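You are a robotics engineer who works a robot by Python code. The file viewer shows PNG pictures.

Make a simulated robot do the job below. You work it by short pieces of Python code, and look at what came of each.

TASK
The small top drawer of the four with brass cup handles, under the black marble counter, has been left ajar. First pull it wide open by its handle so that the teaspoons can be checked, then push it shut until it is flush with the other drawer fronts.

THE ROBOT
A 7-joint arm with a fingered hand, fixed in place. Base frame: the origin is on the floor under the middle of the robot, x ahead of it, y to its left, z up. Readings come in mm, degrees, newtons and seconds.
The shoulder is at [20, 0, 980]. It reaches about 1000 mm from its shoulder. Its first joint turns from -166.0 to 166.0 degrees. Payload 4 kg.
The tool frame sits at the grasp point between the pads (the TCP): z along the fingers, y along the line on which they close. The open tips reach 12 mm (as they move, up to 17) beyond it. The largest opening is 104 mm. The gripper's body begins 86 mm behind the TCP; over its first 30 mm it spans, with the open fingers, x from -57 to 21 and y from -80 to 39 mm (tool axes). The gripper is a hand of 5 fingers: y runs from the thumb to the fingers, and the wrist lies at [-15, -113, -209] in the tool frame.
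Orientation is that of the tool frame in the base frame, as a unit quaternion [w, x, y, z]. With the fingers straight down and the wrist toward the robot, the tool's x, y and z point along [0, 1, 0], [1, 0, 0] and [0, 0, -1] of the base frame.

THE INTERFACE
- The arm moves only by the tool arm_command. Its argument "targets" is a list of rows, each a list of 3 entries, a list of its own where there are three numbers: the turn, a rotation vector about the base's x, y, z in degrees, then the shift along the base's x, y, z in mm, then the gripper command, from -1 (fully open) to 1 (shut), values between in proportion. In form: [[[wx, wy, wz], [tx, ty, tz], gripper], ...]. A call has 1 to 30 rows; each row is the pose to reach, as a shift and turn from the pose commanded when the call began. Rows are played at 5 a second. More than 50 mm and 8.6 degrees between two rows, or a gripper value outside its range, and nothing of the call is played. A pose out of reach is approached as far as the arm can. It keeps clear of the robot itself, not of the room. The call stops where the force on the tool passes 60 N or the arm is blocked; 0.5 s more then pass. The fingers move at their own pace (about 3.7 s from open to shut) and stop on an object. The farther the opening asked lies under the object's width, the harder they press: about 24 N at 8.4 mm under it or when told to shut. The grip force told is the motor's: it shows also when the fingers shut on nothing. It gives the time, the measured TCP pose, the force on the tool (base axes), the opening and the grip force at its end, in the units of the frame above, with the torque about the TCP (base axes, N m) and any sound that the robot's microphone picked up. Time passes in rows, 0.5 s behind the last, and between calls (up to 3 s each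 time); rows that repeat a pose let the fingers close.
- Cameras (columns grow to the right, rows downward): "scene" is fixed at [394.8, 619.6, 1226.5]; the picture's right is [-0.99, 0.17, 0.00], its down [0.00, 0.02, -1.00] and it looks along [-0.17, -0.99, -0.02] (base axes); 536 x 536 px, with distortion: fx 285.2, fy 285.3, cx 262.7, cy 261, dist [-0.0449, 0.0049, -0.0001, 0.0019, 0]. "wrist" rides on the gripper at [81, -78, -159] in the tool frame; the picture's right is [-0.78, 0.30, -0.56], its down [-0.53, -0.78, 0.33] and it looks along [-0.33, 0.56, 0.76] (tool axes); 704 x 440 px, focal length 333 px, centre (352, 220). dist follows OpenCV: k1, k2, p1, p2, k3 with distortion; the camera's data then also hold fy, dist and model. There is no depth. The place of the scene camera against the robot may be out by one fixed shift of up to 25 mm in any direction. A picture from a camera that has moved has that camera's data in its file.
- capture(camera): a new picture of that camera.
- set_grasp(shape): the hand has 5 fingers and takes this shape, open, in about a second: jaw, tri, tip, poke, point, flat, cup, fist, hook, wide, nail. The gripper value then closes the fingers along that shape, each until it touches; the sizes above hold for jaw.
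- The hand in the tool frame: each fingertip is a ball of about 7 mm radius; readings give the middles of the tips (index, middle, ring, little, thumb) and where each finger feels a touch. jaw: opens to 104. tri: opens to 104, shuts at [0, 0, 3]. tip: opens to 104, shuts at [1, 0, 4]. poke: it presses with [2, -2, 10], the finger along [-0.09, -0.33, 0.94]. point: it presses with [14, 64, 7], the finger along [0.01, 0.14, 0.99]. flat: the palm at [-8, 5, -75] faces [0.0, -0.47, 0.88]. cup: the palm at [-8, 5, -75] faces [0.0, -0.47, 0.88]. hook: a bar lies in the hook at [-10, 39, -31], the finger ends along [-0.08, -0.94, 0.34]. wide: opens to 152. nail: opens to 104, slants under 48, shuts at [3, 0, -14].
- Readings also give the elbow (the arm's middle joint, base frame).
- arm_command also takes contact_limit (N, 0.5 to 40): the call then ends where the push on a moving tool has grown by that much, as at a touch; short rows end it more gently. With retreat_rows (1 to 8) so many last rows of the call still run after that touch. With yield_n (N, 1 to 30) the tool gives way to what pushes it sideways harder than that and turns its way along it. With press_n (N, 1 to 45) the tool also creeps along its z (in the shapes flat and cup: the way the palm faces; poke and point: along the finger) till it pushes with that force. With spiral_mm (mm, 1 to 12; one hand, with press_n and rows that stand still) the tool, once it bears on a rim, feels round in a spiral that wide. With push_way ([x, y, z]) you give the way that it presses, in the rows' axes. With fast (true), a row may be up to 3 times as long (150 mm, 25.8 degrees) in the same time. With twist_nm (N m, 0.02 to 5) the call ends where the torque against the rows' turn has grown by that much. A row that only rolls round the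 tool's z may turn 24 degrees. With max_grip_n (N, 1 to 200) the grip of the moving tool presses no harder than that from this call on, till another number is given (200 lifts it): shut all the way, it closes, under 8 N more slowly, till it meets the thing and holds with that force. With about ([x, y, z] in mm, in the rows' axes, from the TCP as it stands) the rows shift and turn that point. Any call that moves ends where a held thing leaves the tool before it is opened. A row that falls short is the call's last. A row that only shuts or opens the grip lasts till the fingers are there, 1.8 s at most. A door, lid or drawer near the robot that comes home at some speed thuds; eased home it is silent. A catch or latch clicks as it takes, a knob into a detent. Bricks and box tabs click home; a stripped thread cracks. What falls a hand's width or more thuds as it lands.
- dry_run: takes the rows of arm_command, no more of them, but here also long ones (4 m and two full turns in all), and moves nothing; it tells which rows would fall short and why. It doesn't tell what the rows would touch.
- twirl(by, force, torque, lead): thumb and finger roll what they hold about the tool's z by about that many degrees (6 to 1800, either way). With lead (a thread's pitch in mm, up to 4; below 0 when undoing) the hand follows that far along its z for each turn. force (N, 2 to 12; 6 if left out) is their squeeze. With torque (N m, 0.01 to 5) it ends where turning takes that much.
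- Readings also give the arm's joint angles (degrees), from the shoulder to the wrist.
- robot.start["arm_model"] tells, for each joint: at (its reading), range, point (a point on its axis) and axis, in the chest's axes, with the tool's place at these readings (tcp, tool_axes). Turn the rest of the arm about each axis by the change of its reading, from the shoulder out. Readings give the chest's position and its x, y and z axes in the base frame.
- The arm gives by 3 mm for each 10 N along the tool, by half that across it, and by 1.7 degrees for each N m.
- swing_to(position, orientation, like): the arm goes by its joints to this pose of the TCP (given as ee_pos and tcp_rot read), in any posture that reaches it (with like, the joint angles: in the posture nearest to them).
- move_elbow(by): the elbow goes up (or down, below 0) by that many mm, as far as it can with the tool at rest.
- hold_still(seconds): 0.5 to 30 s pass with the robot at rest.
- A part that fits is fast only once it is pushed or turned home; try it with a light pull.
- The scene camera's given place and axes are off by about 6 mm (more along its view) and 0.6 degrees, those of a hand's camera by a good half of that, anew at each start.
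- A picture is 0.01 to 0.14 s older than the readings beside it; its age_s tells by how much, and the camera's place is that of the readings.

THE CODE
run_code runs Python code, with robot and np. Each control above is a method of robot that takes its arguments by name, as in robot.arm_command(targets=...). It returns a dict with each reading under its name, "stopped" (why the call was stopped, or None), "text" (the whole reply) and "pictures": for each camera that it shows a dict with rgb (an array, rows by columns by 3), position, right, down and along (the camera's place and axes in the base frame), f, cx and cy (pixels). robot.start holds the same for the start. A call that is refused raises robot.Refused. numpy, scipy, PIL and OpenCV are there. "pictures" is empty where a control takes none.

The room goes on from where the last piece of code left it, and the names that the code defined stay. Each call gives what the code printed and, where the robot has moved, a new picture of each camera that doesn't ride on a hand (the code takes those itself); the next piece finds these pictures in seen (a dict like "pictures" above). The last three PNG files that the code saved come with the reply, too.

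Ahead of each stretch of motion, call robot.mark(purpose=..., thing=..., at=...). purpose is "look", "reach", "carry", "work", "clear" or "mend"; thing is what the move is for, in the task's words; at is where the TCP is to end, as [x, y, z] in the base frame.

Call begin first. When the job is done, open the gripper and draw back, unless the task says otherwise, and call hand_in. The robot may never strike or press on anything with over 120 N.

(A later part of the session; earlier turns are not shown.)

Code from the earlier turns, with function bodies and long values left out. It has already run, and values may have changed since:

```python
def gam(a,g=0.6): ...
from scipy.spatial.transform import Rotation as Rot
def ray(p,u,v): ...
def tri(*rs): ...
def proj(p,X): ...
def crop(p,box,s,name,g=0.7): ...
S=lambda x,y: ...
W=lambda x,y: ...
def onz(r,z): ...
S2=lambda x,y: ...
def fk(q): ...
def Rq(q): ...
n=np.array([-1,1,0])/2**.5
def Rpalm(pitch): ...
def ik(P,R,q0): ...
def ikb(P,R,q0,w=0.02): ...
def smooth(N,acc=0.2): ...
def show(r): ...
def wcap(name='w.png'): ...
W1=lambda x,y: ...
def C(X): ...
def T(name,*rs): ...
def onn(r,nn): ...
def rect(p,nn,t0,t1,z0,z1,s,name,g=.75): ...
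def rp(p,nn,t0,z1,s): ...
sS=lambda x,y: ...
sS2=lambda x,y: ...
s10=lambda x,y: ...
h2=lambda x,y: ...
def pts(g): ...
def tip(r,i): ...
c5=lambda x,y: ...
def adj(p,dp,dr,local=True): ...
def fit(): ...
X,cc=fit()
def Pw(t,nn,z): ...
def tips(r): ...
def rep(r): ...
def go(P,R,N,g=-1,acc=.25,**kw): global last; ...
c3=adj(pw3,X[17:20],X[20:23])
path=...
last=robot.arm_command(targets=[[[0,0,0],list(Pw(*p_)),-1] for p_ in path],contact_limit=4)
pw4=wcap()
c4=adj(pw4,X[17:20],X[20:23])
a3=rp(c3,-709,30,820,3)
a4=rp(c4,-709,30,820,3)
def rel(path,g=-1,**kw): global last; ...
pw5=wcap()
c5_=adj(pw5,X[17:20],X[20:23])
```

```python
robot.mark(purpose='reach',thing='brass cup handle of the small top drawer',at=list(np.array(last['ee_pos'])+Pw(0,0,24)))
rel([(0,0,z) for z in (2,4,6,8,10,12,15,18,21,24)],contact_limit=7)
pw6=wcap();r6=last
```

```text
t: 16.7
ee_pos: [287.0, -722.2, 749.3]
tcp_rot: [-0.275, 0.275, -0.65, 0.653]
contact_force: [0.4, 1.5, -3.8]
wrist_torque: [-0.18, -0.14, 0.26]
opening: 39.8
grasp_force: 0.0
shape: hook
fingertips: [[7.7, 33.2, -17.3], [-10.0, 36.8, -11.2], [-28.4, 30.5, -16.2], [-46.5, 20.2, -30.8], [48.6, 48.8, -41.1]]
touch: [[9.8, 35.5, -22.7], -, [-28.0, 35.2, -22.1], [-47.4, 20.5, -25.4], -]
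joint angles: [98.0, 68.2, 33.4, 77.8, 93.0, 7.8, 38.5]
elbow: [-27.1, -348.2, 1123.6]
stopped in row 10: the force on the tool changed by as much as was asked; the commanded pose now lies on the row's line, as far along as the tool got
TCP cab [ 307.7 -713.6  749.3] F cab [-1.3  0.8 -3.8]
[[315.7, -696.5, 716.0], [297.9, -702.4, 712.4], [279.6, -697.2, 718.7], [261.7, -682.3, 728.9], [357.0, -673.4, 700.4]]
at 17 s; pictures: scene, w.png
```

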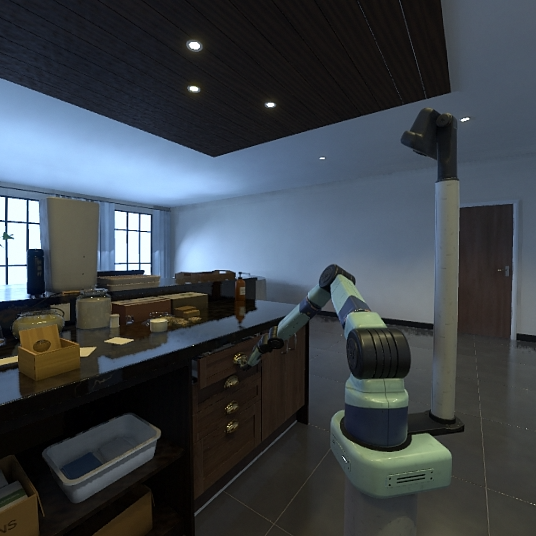

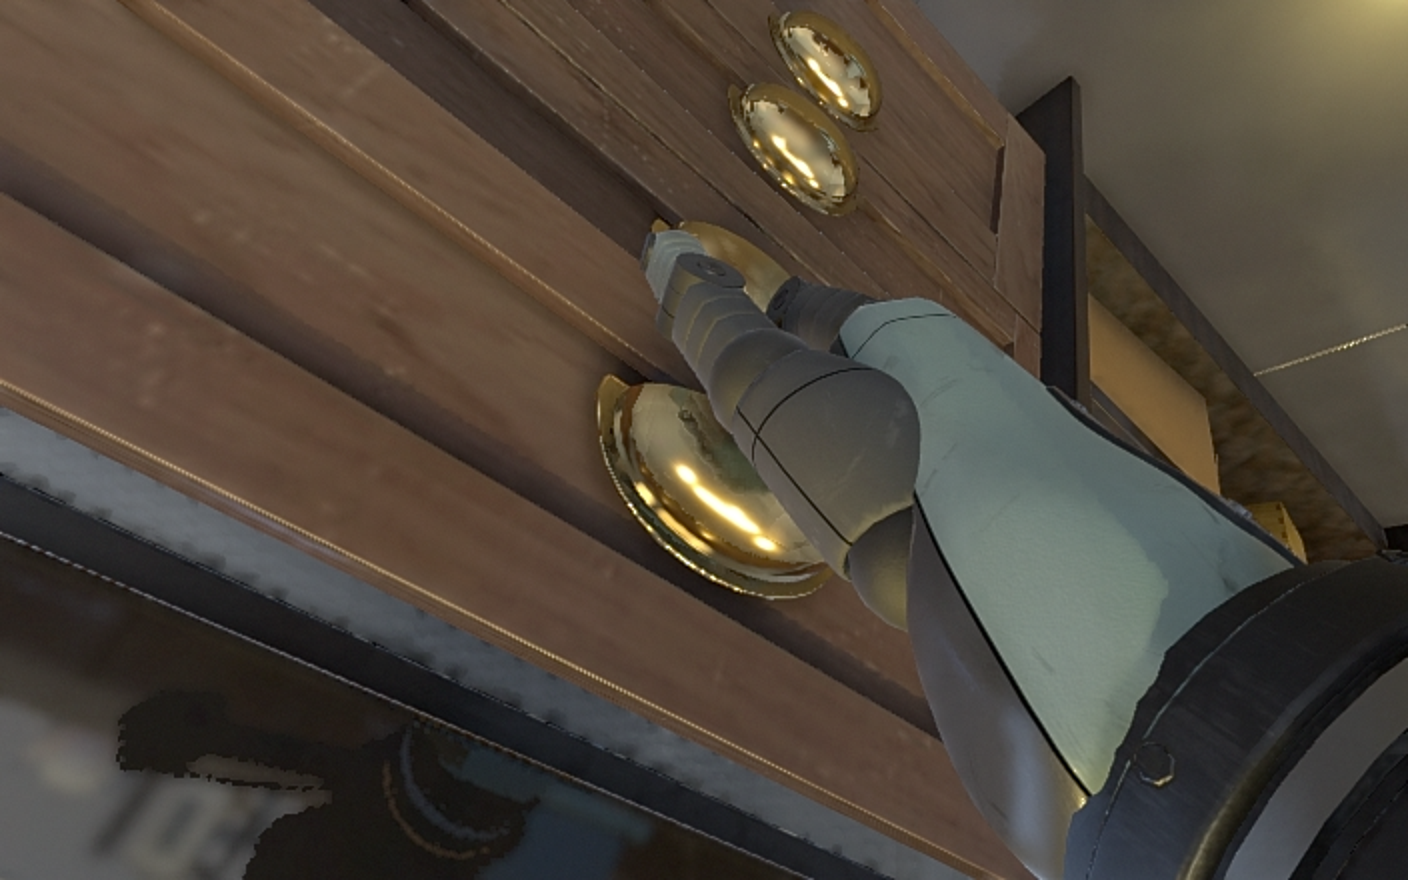

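```python
rv=Rot.from_matrix(Rpalm(11)@Rpalm(0).T).as_rotvec(degrees=True)
ab=Pw(-10,22.5,-35.5)
endP=np.array(last['ee_pos'])+ab+Pw(0,0,9)-Rot.from_rotvec(rv,degrees=True).apply(ab)
robot.mark(purpose='reach',thing='brass cup handle of the small top drawer',at=list(endP))
last=robot.arm_command(targets=[[list(rv*s),list(Pw(0,0,9)*s),-1] for s in smooth(6,.25)],about=list(ab),contact_limit=12);rep(last)
pw7=wcap();r7=last
print(robot.dry_run(targets=[[[0,0,0],list(n*d),-1] for d in range(40,441,40)])['text'])
```

```text
t: 18.5
ee_pos: [281.4, -718.5, 759.0]
tcp_rot: [-0.301, 0.247, -0.586, 0.71]
contact_force: [2.6, -3.1, -10.6]
wrist_torque: [-0.48, -0.18, 0.26]
opening: 40.0
grasp_force: 0.0
shape: hook
fingertips: [[7.7, 33.2, -17.3], [-10.0, 36.8, -11.2], [-27.9, 32.5, -15.3], [-46.1, 24.1, -29.8], [48.6, 48.8, -41.1]]
touch: [[9.0, 39.7, -23.1], -, [-28.6, 39.8, -23.7], [-47.8, 25.4, -23.9], -]
joint angles: [96.7, 68.6, 27.4, 80.7, 120.3, 24.2, 13.6]
elbow: [-19.8, -350.7, 1117.5]
TCP cab [ 309.1 -707.   759. ] F cab [  0.4  -4.  -10.6]
[[316.9, -696.5, 723.1], [299.1, -702.9, 720.8], [281.2, -697.8, 724.2], [263.3, -681.7, 729.8], [358.0, -676.7, 703.2]]
every row is in reach
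fingertips at the last pose, as now bent (base frame): [[-43.0, -405.0, 726.0], [-26.0, -397.0, 724.0], [-17.0, -380.0, 728.0], [-15.0, -356.0, 733.0], [-87.0, -419.0, 706.0]]
at 19 s; pictures: scene, w.png
```

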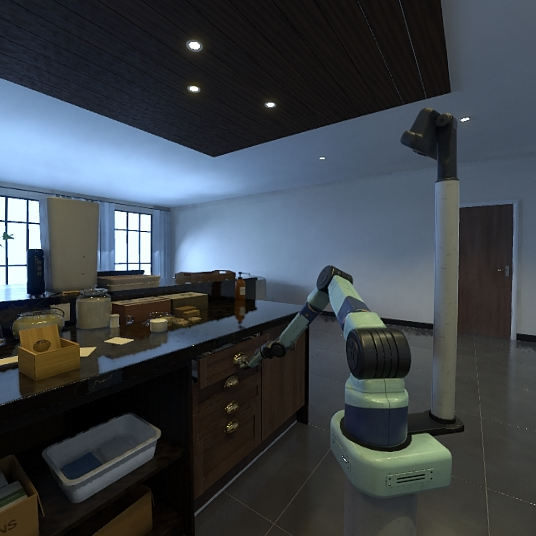

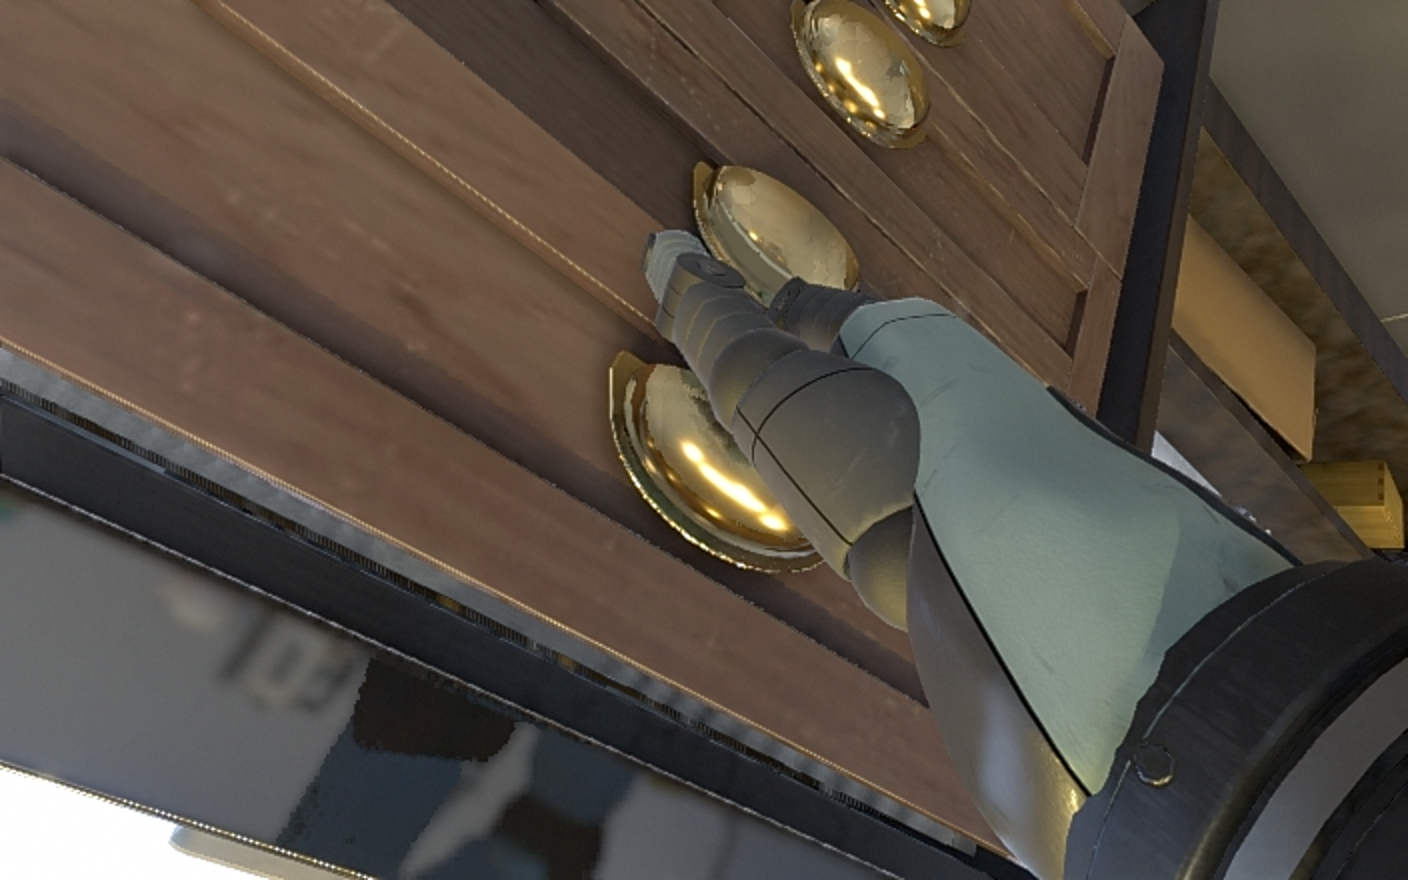

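```python
robot.mark(purpose='work',thing='small top drawer, pulled open by its handle',at=list(np.array(last['ee_pos'])+Pw(0,170,-1)))
rel([np.array([0,170,-1])*s for s in smooth(14,.3)])
pw8=wcap();r8=last
crop(robot.capture(camera='scene')['pictures']['scene'],(170,300,400,500),5,'s1.png',.6)
```

```text
t: 21.7
ee_pos: [161.6, -599.3, 761.9]
tcp_rot: [-0.297, 0.243, -0.588, 0.713]
contact_force: [3.1, -3.1, -2.7]
wrist_torque: [-0.16, -0.22, 0.03]
opening: 39.8
grasp_force: 0.1
shape: hook
fingertips: [[8.3, 33.3, -16.0], [-10.0, 36.8, -11.2], [-28.3, 30.9, -16.1], [-47.5, 21.4, -31.3], [48.6, 48.8, -41.1]]
touch: [[8.9, 43.8, -25.1], -, [-29.7, 42.5, -24.5], [-44.8, 25.9, -26.5], -]
joint angles: [109.3, 58.3, 21.5, 106.8, 121.7, 39.7, 4.6]
elbow: [-87.2, -303.5, 1178.4]
TCP cab [ 309.5 -538.   761.9] F cab [-0.  -4.4 -2.7]
[[317.7, -528.7, 726.1], [299.4, -534.1, 723.7], [281.1, -528.1, 728.6], [262.0, -511.3, 735.0], [358.0, -507.1, 706.0]]
at 22 s; pictures: scene, w.png, s1.png
```

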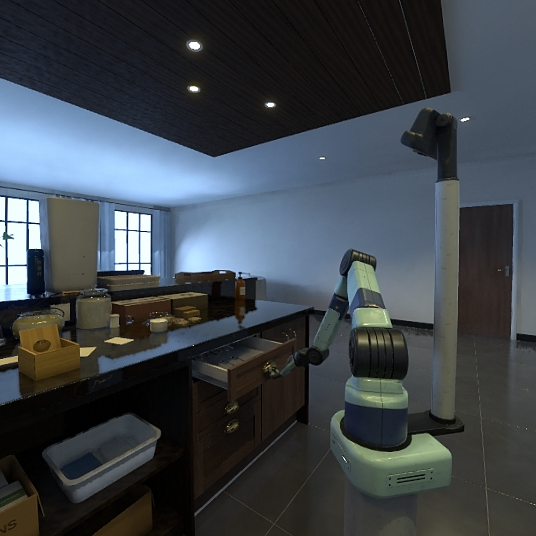

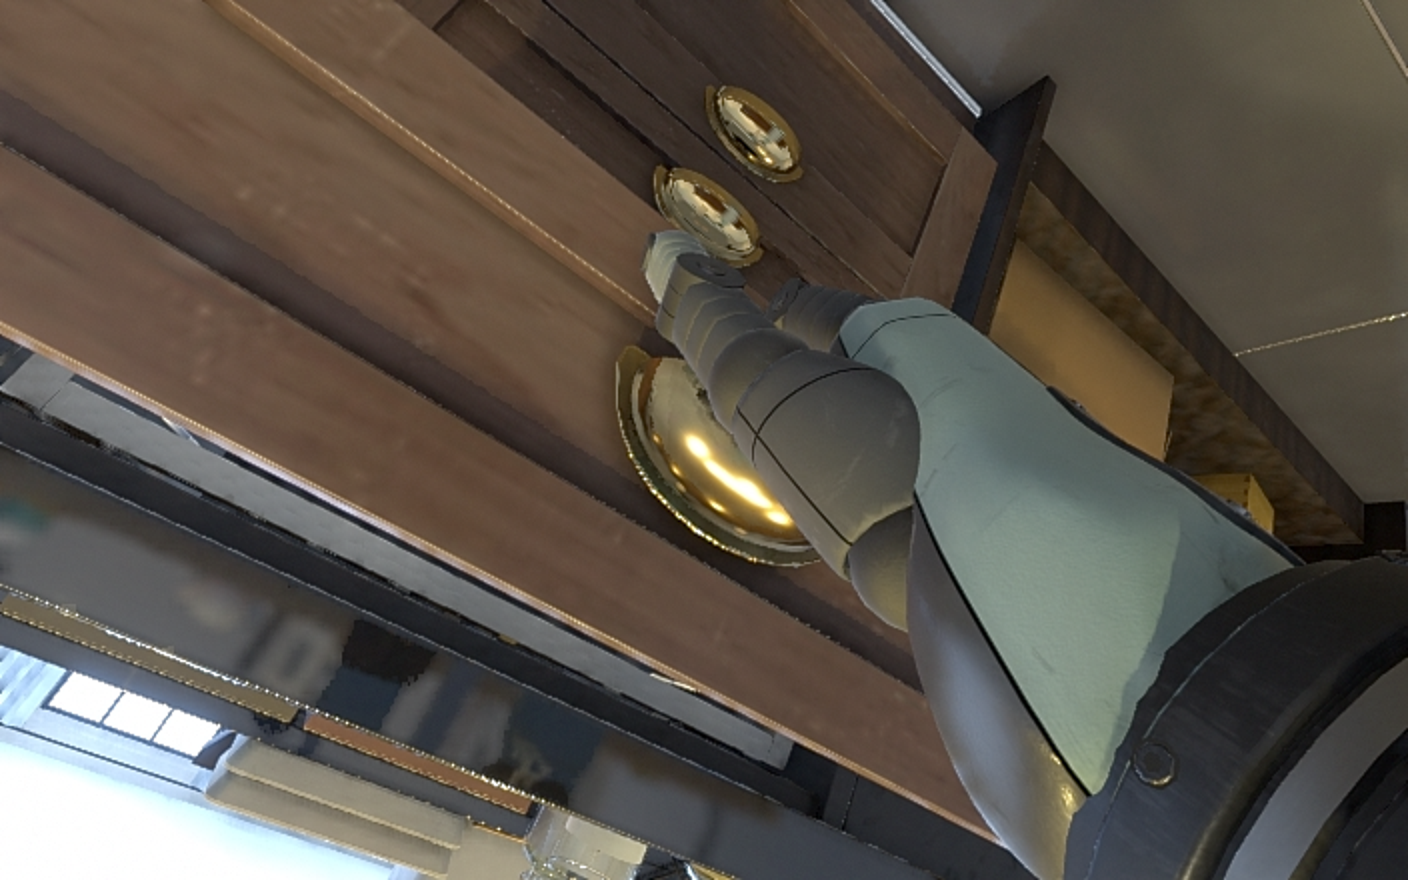

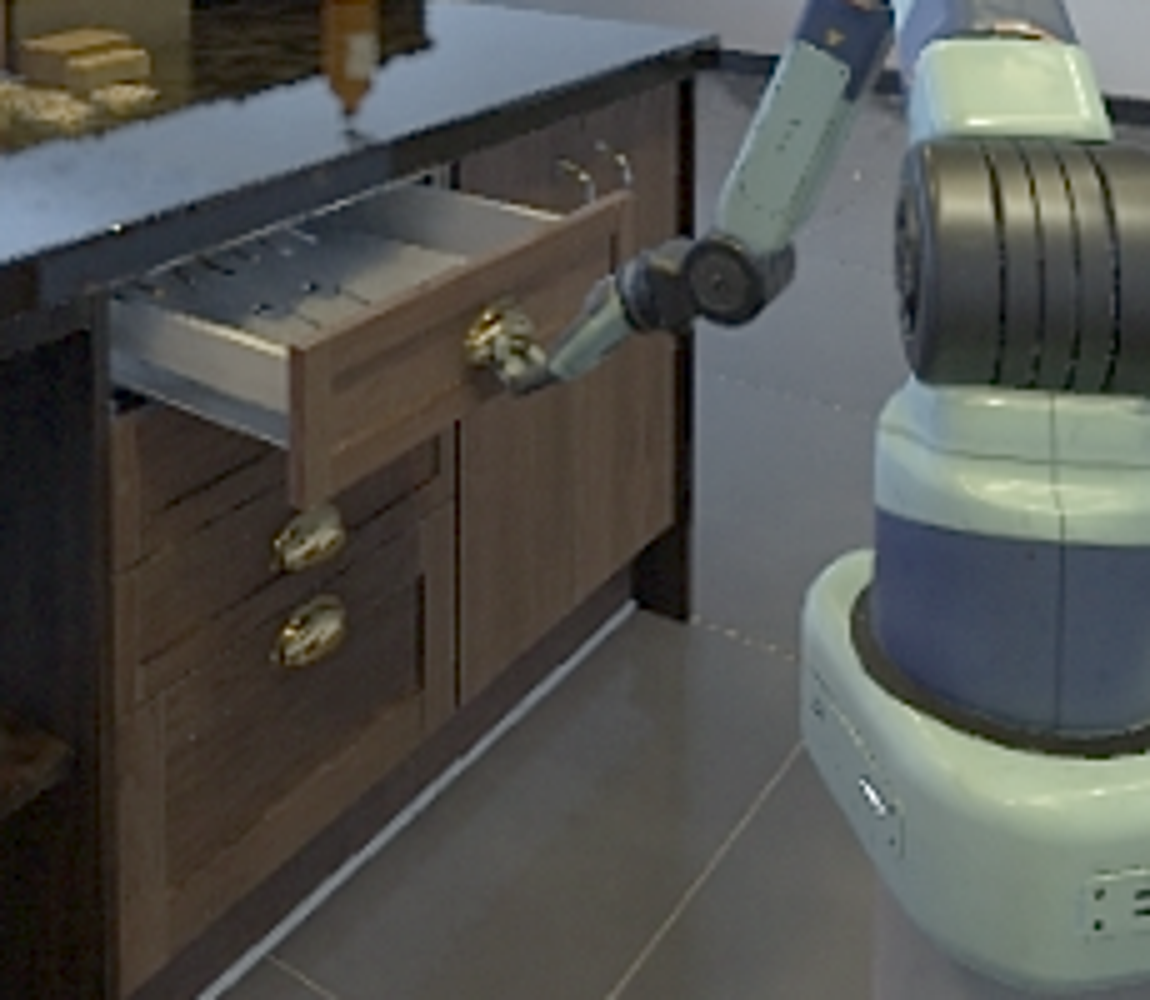

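```python
robot.mark(purpose='work',thing='small top drawer, pulled open by its handle',at=list(np.array(last['ee_pos'])+Pw(0,260,0)))
rel([(0,d,0) for d in range(10,261,10)],contact_limit=8)
pw9=wcap();r9=last
ps9=robot.capture(camera='scene')['pictures']['scene']
crop(ps9,(170,300,400,500),5,'s1.png',.6)
```

```text
t: 32.7
ee_pos: [-15.2, -421.2, 761.8]
tcp_rot: [-0.3, 0.242, -0.587, 0.712]
contact_force: [-0.8, -1.2, -0.9]
wrist_torque: [-0.05, -0.11, 0.2]
opening: 39.8
grasp_force: 0.0
shape: hook
fingertips: [[6.8, 33.7, -16.1], [-10.0, 36.8, -11.2], [-28.3, 30.9, -16.1], [-47.2, 20.8, -29.5], [48.6, 48.8, -41.1]]
touch: [[7.8, 41.8, -25.1], -, [-29.8, 42.4, -25.0], [-45.8, 26.3, -26.0], -]
joint angles: [132.8, 52.6, 6.4, 125.8, 94.9, 59.0, 1.9]
elbow: [-185.4, -221.5, 1212.0]
stopped in row 26: the force on the tool changed by as much as was asked; the commanded pose now lies on the row's line, as far along as the tool got
TCP cab [ 308.6 -287.1  761.8] F cab [ 1.4 -0.3 -0.9]
[[315.2, -277.9, 725.6], [298.3, -283.2, 723.6], [280.1, -277.1, 728.6], [261.3, -261.9, 736.0], [356.9, -256.5, 705.6]]
at 33 s; pictures: scene, w.png, s1.png
```

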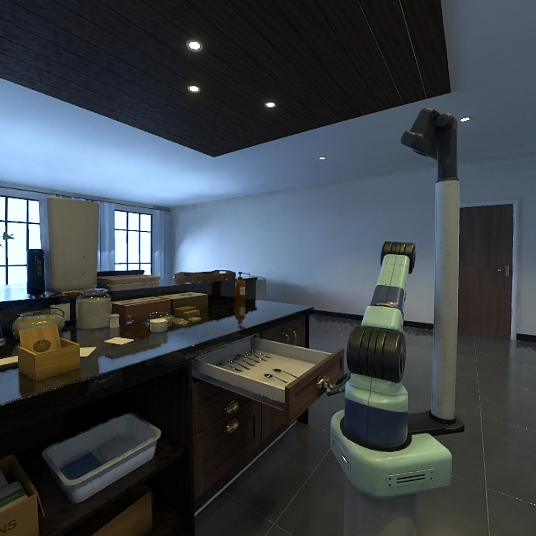

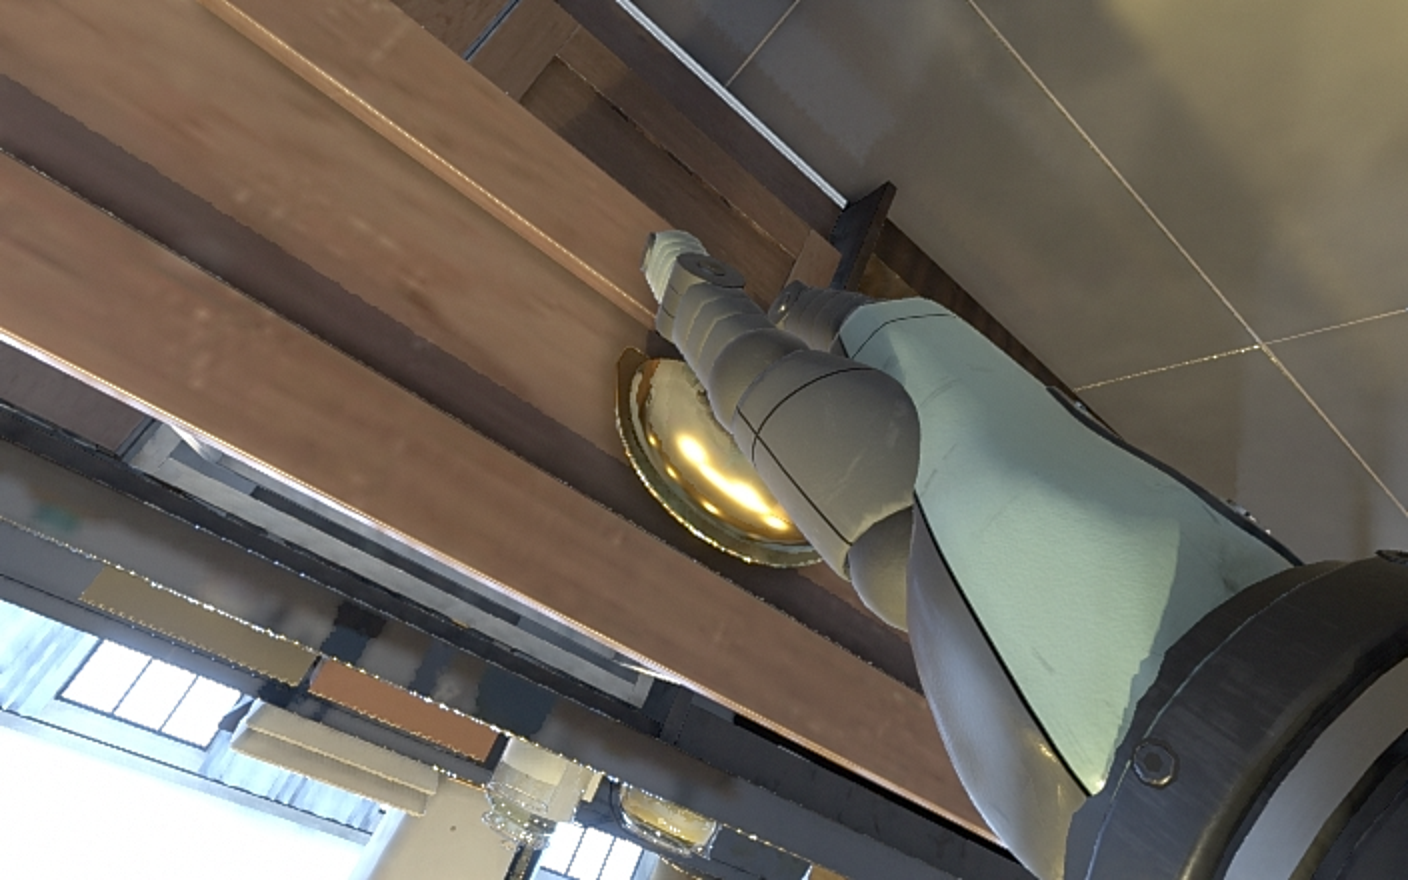

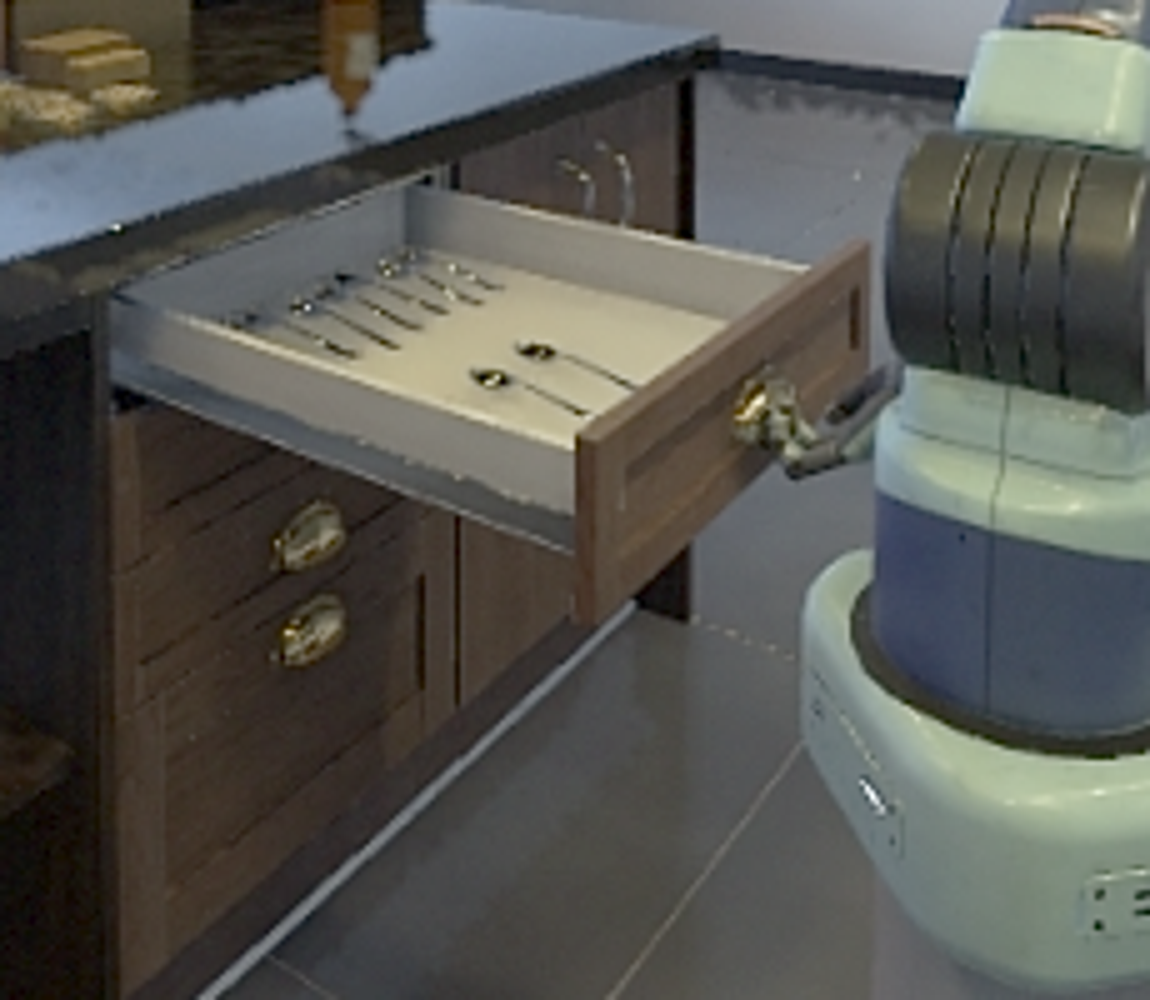

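```python
robot.mark(purpose='work',thing='small top drawer, held wide open so the teaspoons can be checked',at=list(last['ee_pos']))
last=robot.hold_still(seconds=1.0)
rows=[np.array([0,-440,0])*s for s in smooth(30,.22)]
d=robot.dry_run(targets=[[[0,0,0],list(-n*x),-1] for x in range(50,501,50)]);print(d['text'])
if 'every row is in reach' in d['text']:
    robot.mark(purpose='work',thing='small top drawer, pushed shut',at=list(np.array(last['ee_pos'])+Pw(0,-440,0)))
    rel(rows)
    pw10=wcap();r10=last
    rect(adj(pw10,X[17:20],X[20:23]),C(last['ee_pos'])[1]-8,30,560,640,820,3,'r1.png')
```

```text
every row is in reach
fingertips at the last pose, as now bent (base frame): [[324.0, -774.0, 725.0], [342.0, -765.0, 723.0], [351.0, -747.0, 729.0], [353.0, -724.0, 735.0], [281.0, -787.0, 705.0]]
t: 40.4
ee_pos: [294.5, -732.0, 760.9]
tcp_rot: [-0.3, 0.245, -0.591, 0.707]
contact_force: [-4.7, 2.8, 2.6]
wrist_torque: [0.29, -0.06, 0.46]
opening: 39.6
grasp_force: 0.1
shape: hook
fingertips: [[7.9, 32.9, -16.6], [-10.0, 36.8, -11.2], [-28.2, 29.7, -16.1], [-47.2, 20.8, -29.5], [48.6, 48.8, -41.1]]
touch: [[8.7, 43.5, -26.3], -, [-30.7, 42.9, -25.4], [-46.4, 27.3, -26.1], -]
joint angles: [94.7, 69.2, 27.1, 77.3, 117.7, 22.1, 18.1]
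elbow: [-9.8, -353.8, 1118.5]
TCP cab [ 309.4 -725.8  760.9] F cab [1.3 5.3 2.6]
[[317.1, -715.5, 725.5], [299.1, -721.4, 722.8], [281.0, -715.1, 729.0], [262.2, -700.1, 735.5], [357.8, -694.7, 705.1]]
at 40 s; pictures: scene, w.png, r1.png
```

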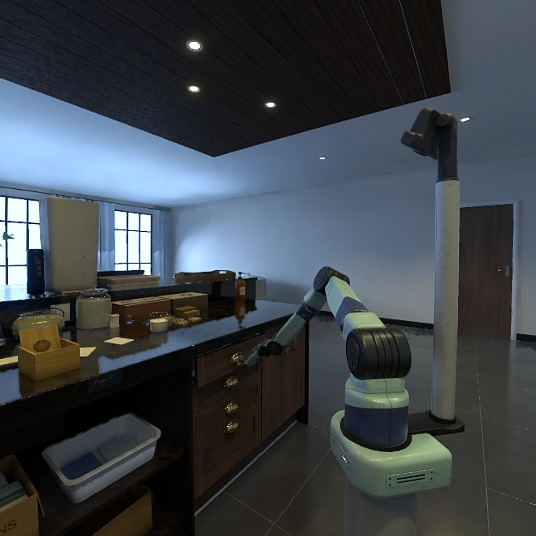

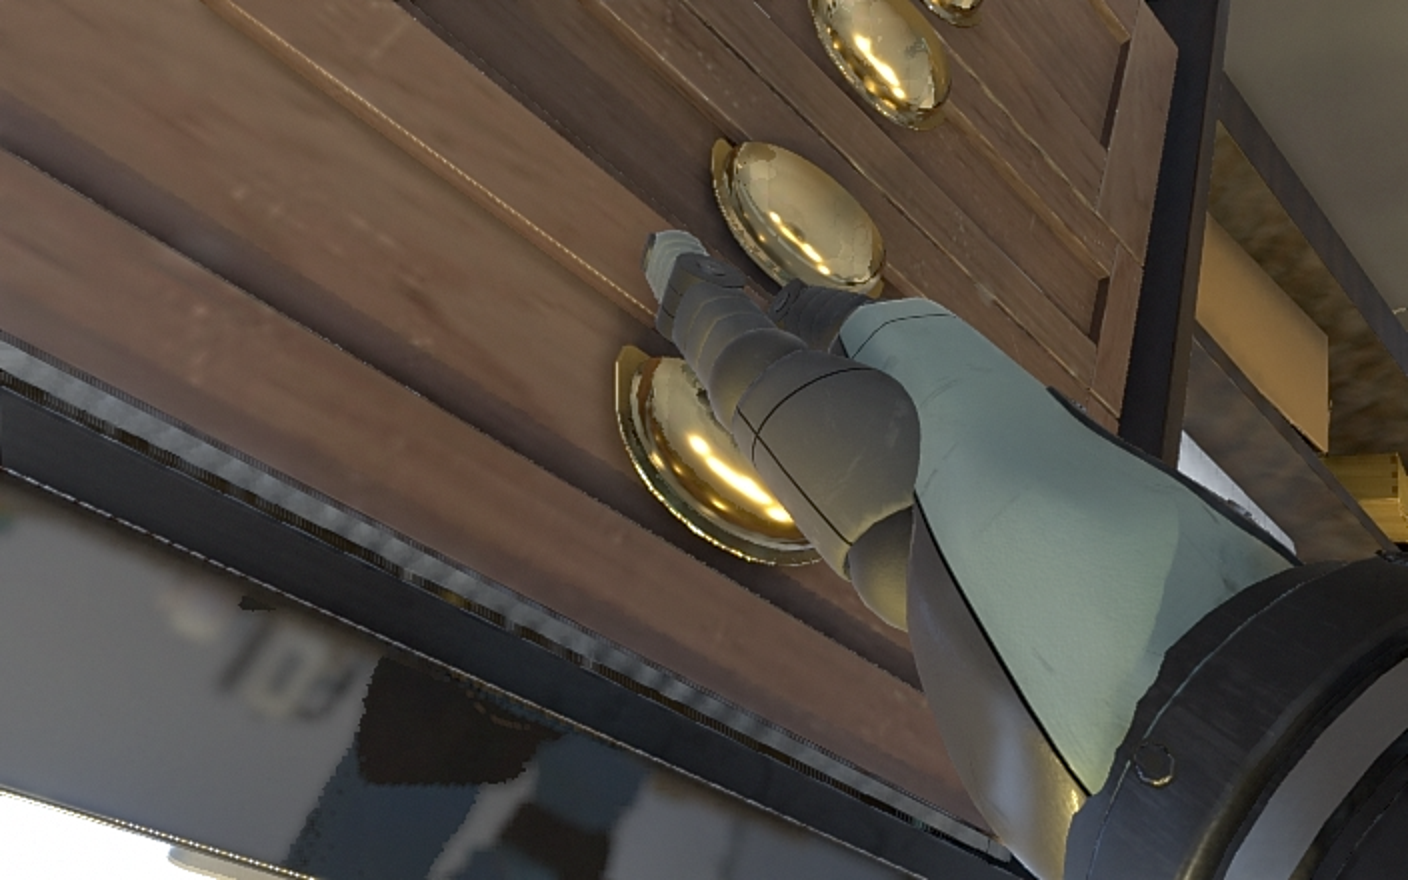

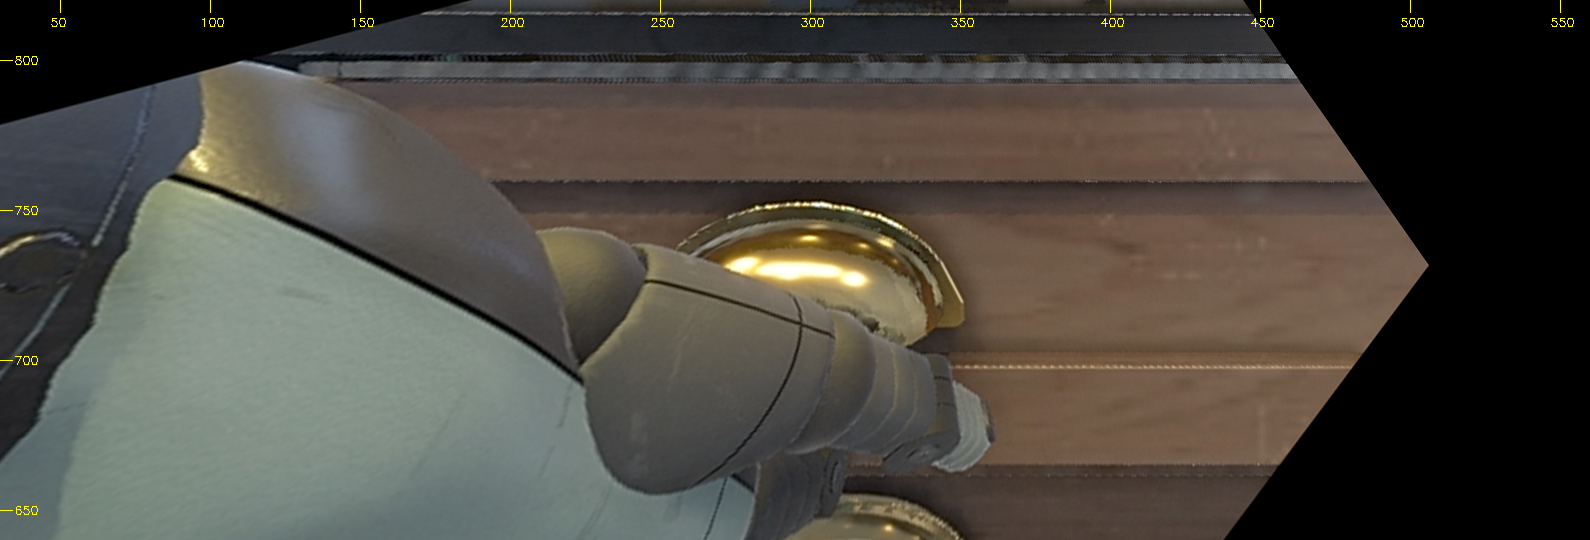

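```python
robot.mark(purpose='work',thing='small top drawer, pushed shut',at=list(np.array(last['ee_pos'])+Pw(0,-39,0)))
rel([(0,-d,0) for d in (4,9,14,19,24,28,31,34,36,38,40,42,44,46,48,50)],contact_limit=8)
pw11=wcap();r11=last
rect(adj(pw11,X[17:20],X[20:23]),-769,30,560,520,820,3,'r1.png')
crop(robot.capture(camera='scene')['pictures']['scene'],(180,325,280,445),9,'s1.png',.6)
```

```text
t: 43.5
ee_pos: [321.7, -759.7, 761.2]
tcp_rot: [-0.302, 0.247, -0.59, 0.707]
contact_force: [-1.8, -1.6, 1.9]
wrist_torque: [0.07, -0.13, 0.21]
opening: 39.6
grasp_force: 0.0
shape: hook
fingertips: [[7.9, 32.9, -16.6], [-10.0, 36.8, -11.2], [-28.2, 29.7, -16.1], [-47.2, 20.8, -29.5], [48.6, 48.8, -41.1]]
touch: [[8.7, 41.7, -25.9], -, [-30.0, 42.4, -24.9], [-45.3, 26.9, -25.9], -]
joint angles: [93.1, 73.3, 30.7, 69.2, 109.4, 17.2, 24.7]
elbow: [1.4, -363.1, 1087.0]
heard: click
stopped in row 13: the force on the tool changed by as much as was asked; the commanded pose now lies on the row's line, as far along as the tool got
TCP cab [ 309.7 -764.7  761.2] F cab [2.4 0.1 1.9]
[[317.5, -754.5, 725.8], [299.5, -760.2, 723.0], [281.5, -753.8, 729.3], [262.7, -738.7, 735.7], [358.4, -733.9, 705.4]]
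at 43 s; pictures: scene, w.png, r1.png, s1.png
```

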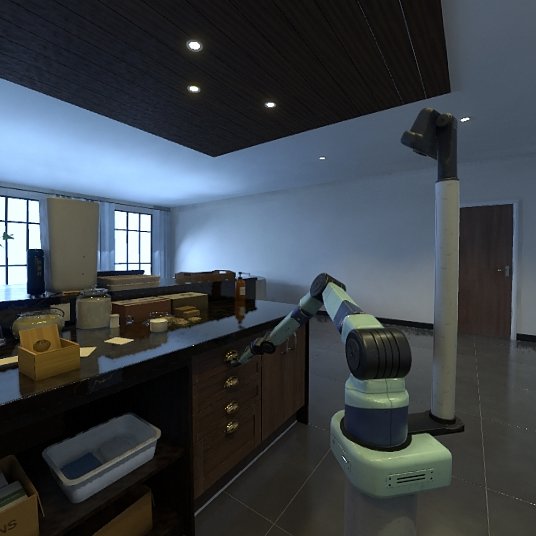

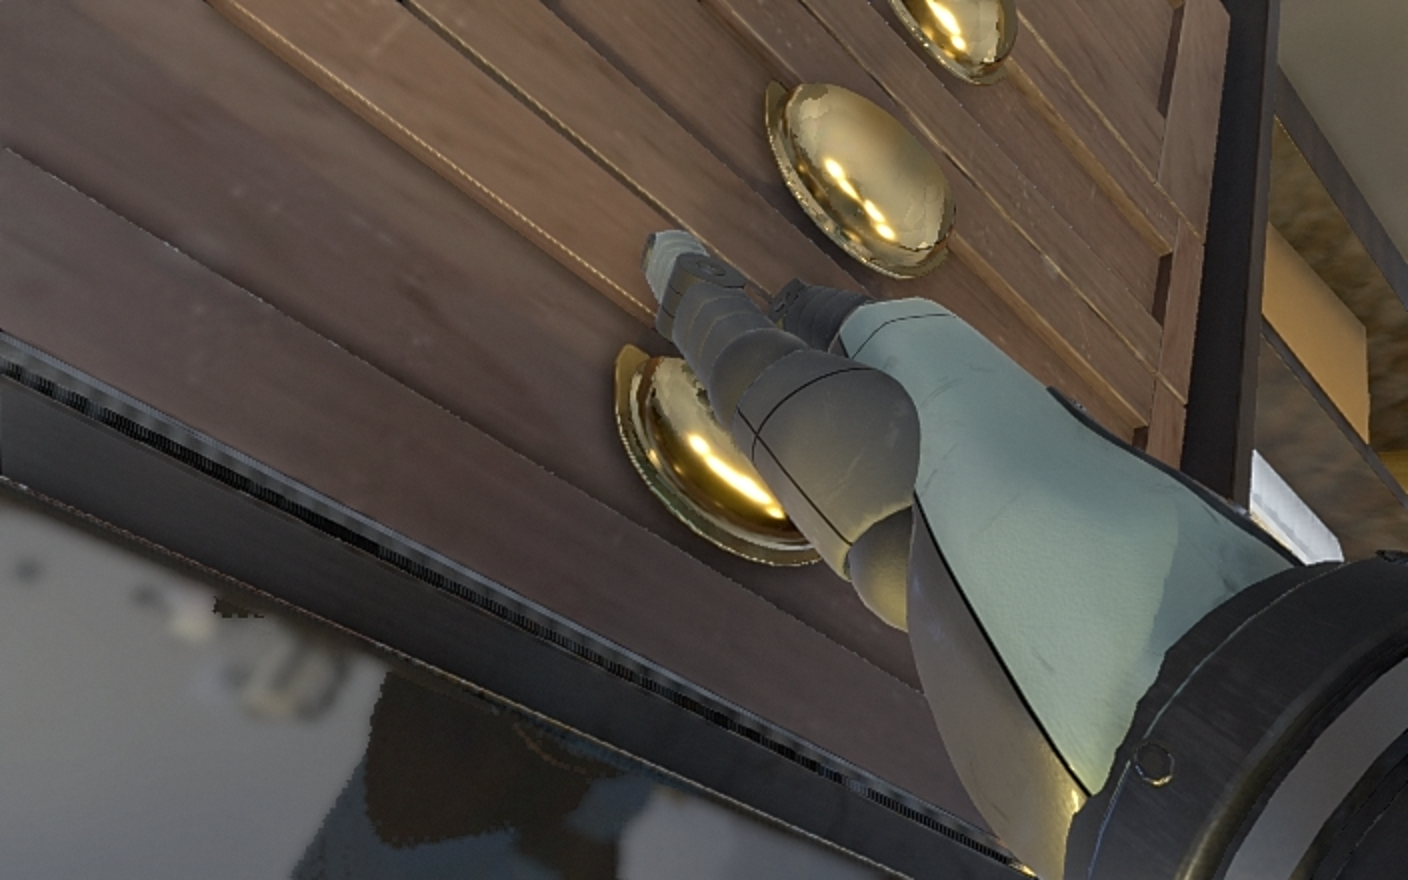

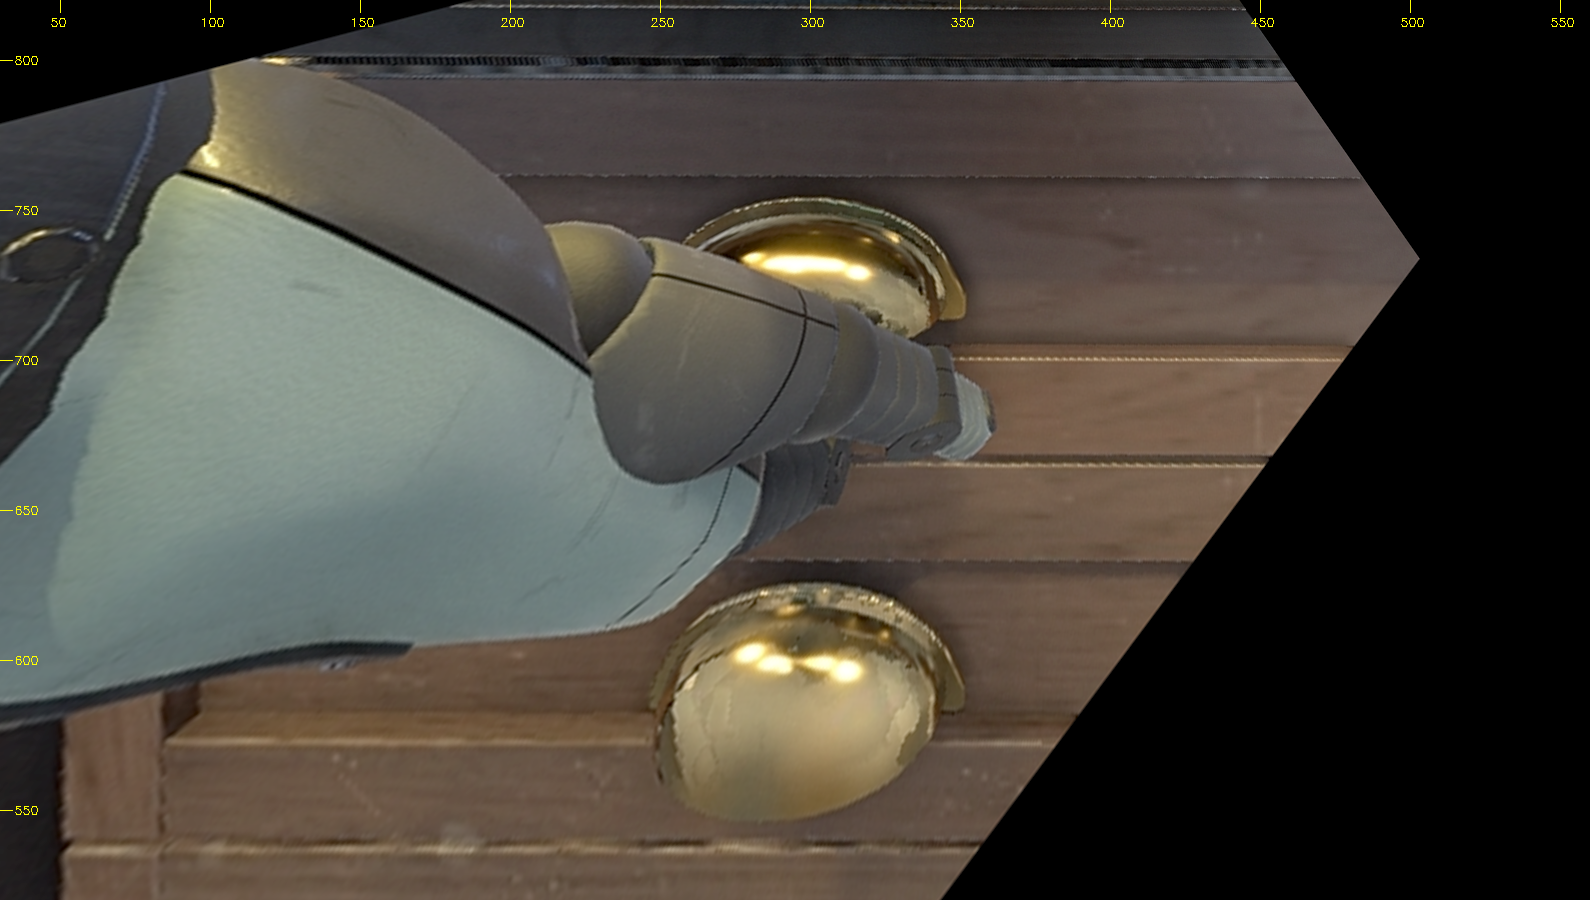

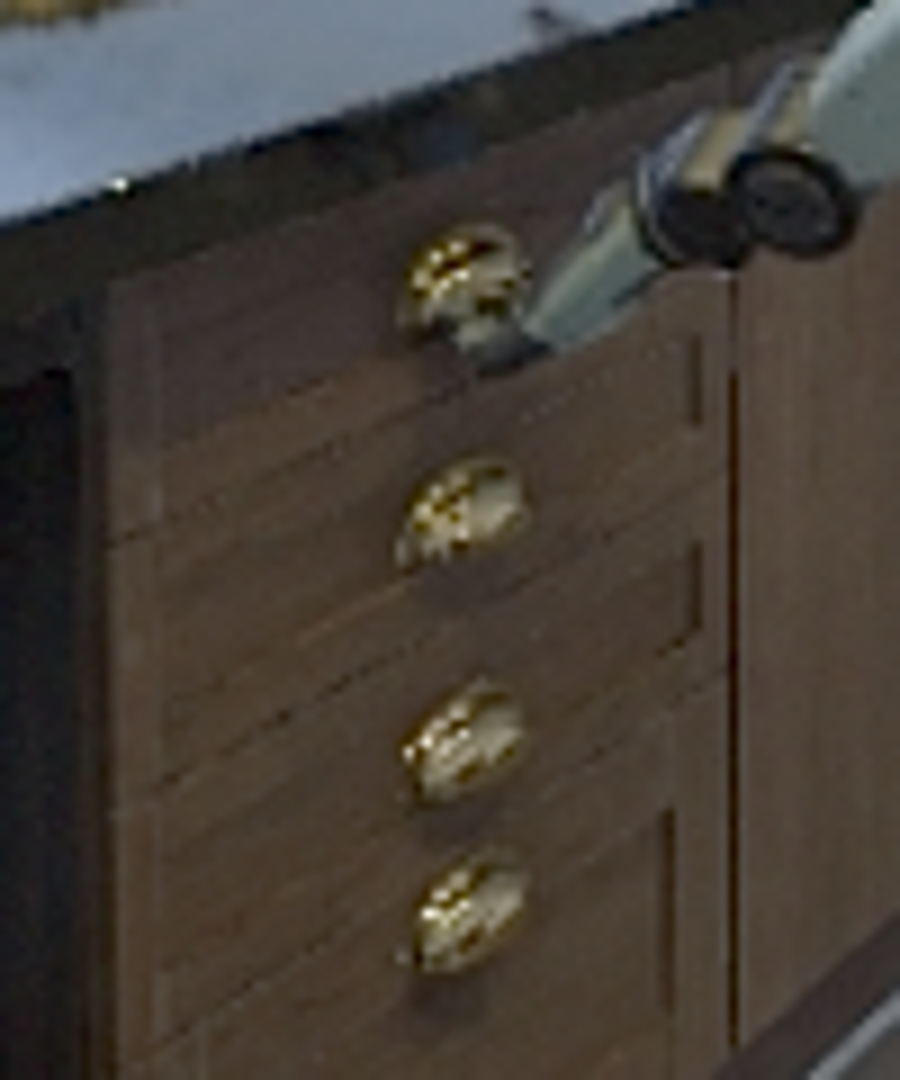

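```python
robot.mark(purpose='clear',thing='brass cup handle of the small top drawer',at=list(np.array(last['ee_pos'])+Pw(0,0,-31)))
rel([(0,-.7,-2),(0,-1,-6),(0,-1,-11),(0,-1,-17),(0,-.7,-23),(0,-.3,-28),(0,0,-31)])
if max(t_[2] for t_ in tips(last)[:3])<704:
    robot.mark(purpose='clear',thing='small top drawer',at=list(np.array(last['ee_pos'])+Pw(0,170,-3)))
    rel([np.array([0,170,-3])*s for s in smooth(10,.35)])
pw12=wcap();r12=last
rect(adj(pw12,X[17:20],X[20:23]),-769,30,580,520,820,2.5,'r1.png')
ps12=robot.capture(camera='scene')['pictures']['scene']
crop(ps12,(180,325,280,445),9,'s1.png',.6)
```

```text
t: 45.5
ee_pos: [322.6, -759.0, 729.1]
tcp_rot: [-0.296, 0.242, -0.591, 0.71]
contact_force: [-0.8, 0.1, 0.4]
wrist_torque: [-0.01, 0.0, -0.02]
opening: 39.7
grasp_force: 0.1
shape: hook
fingertips: [[8.4, 33.3, -16.8], [-10.7, 36.7, -10.9], [-28.2, 29.7, -16.1], [-46.9, 21.6, -30.5], [48.6, 48.8, -41.1]]
joint angles: [91.4, 76.6, 28.3, 67.2, 115.3, 19.3, 19.7]
elbow: [8.3, -369.2, 1066.7]
TCP cab [ 308.6 -764.8  729.1] F cab [0.5 0.6 0.4]
[[316.8, -754.4, 693.2], [297.6, -760.9, 691.1], [280.2, -754.5, 697.1], [261.5, -738.8, 702.6], [356.8, -733.4, 673.3]]
t: 48.2
ee_pos: [202.1, -638.2, 726.4]
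tcp_rot: [-0.295, 0.242, -0.591, 0.711]
contact_force: [0.4, 0.6, 0.3]
wrist_torque: [0.0, -0.03, -0.03]
opening: 39.7
grasp_force: 0.0
shape: hook
fingertips: [[8.4, 33.3, -16.8], [-10.2, 36.2, -10.2], [-28.2, 29.7, -16.1], [-46.9, 21.6, -30.5], [48.6, 48.8, -41.1]]
joint angles: [103.2, 65.3, 21.5, 97.3, 125.3, 36.9, 4.0]
elbow: [-58.3, -334.3, 1138.3]
TCP cab [ 308.4 -594.2  726.4] F cab [-0.7  0.1  0.3]
[[316.6, -583.8, 690.5], [298.0, -590.9, 689.0], [280.0, -583.9, 694.4], [261.3, -568.3, 699.8], [356.6, -562.7, 670.6]]
at 48 s; pictures: scene, w.png, r1.png, s1.png
```

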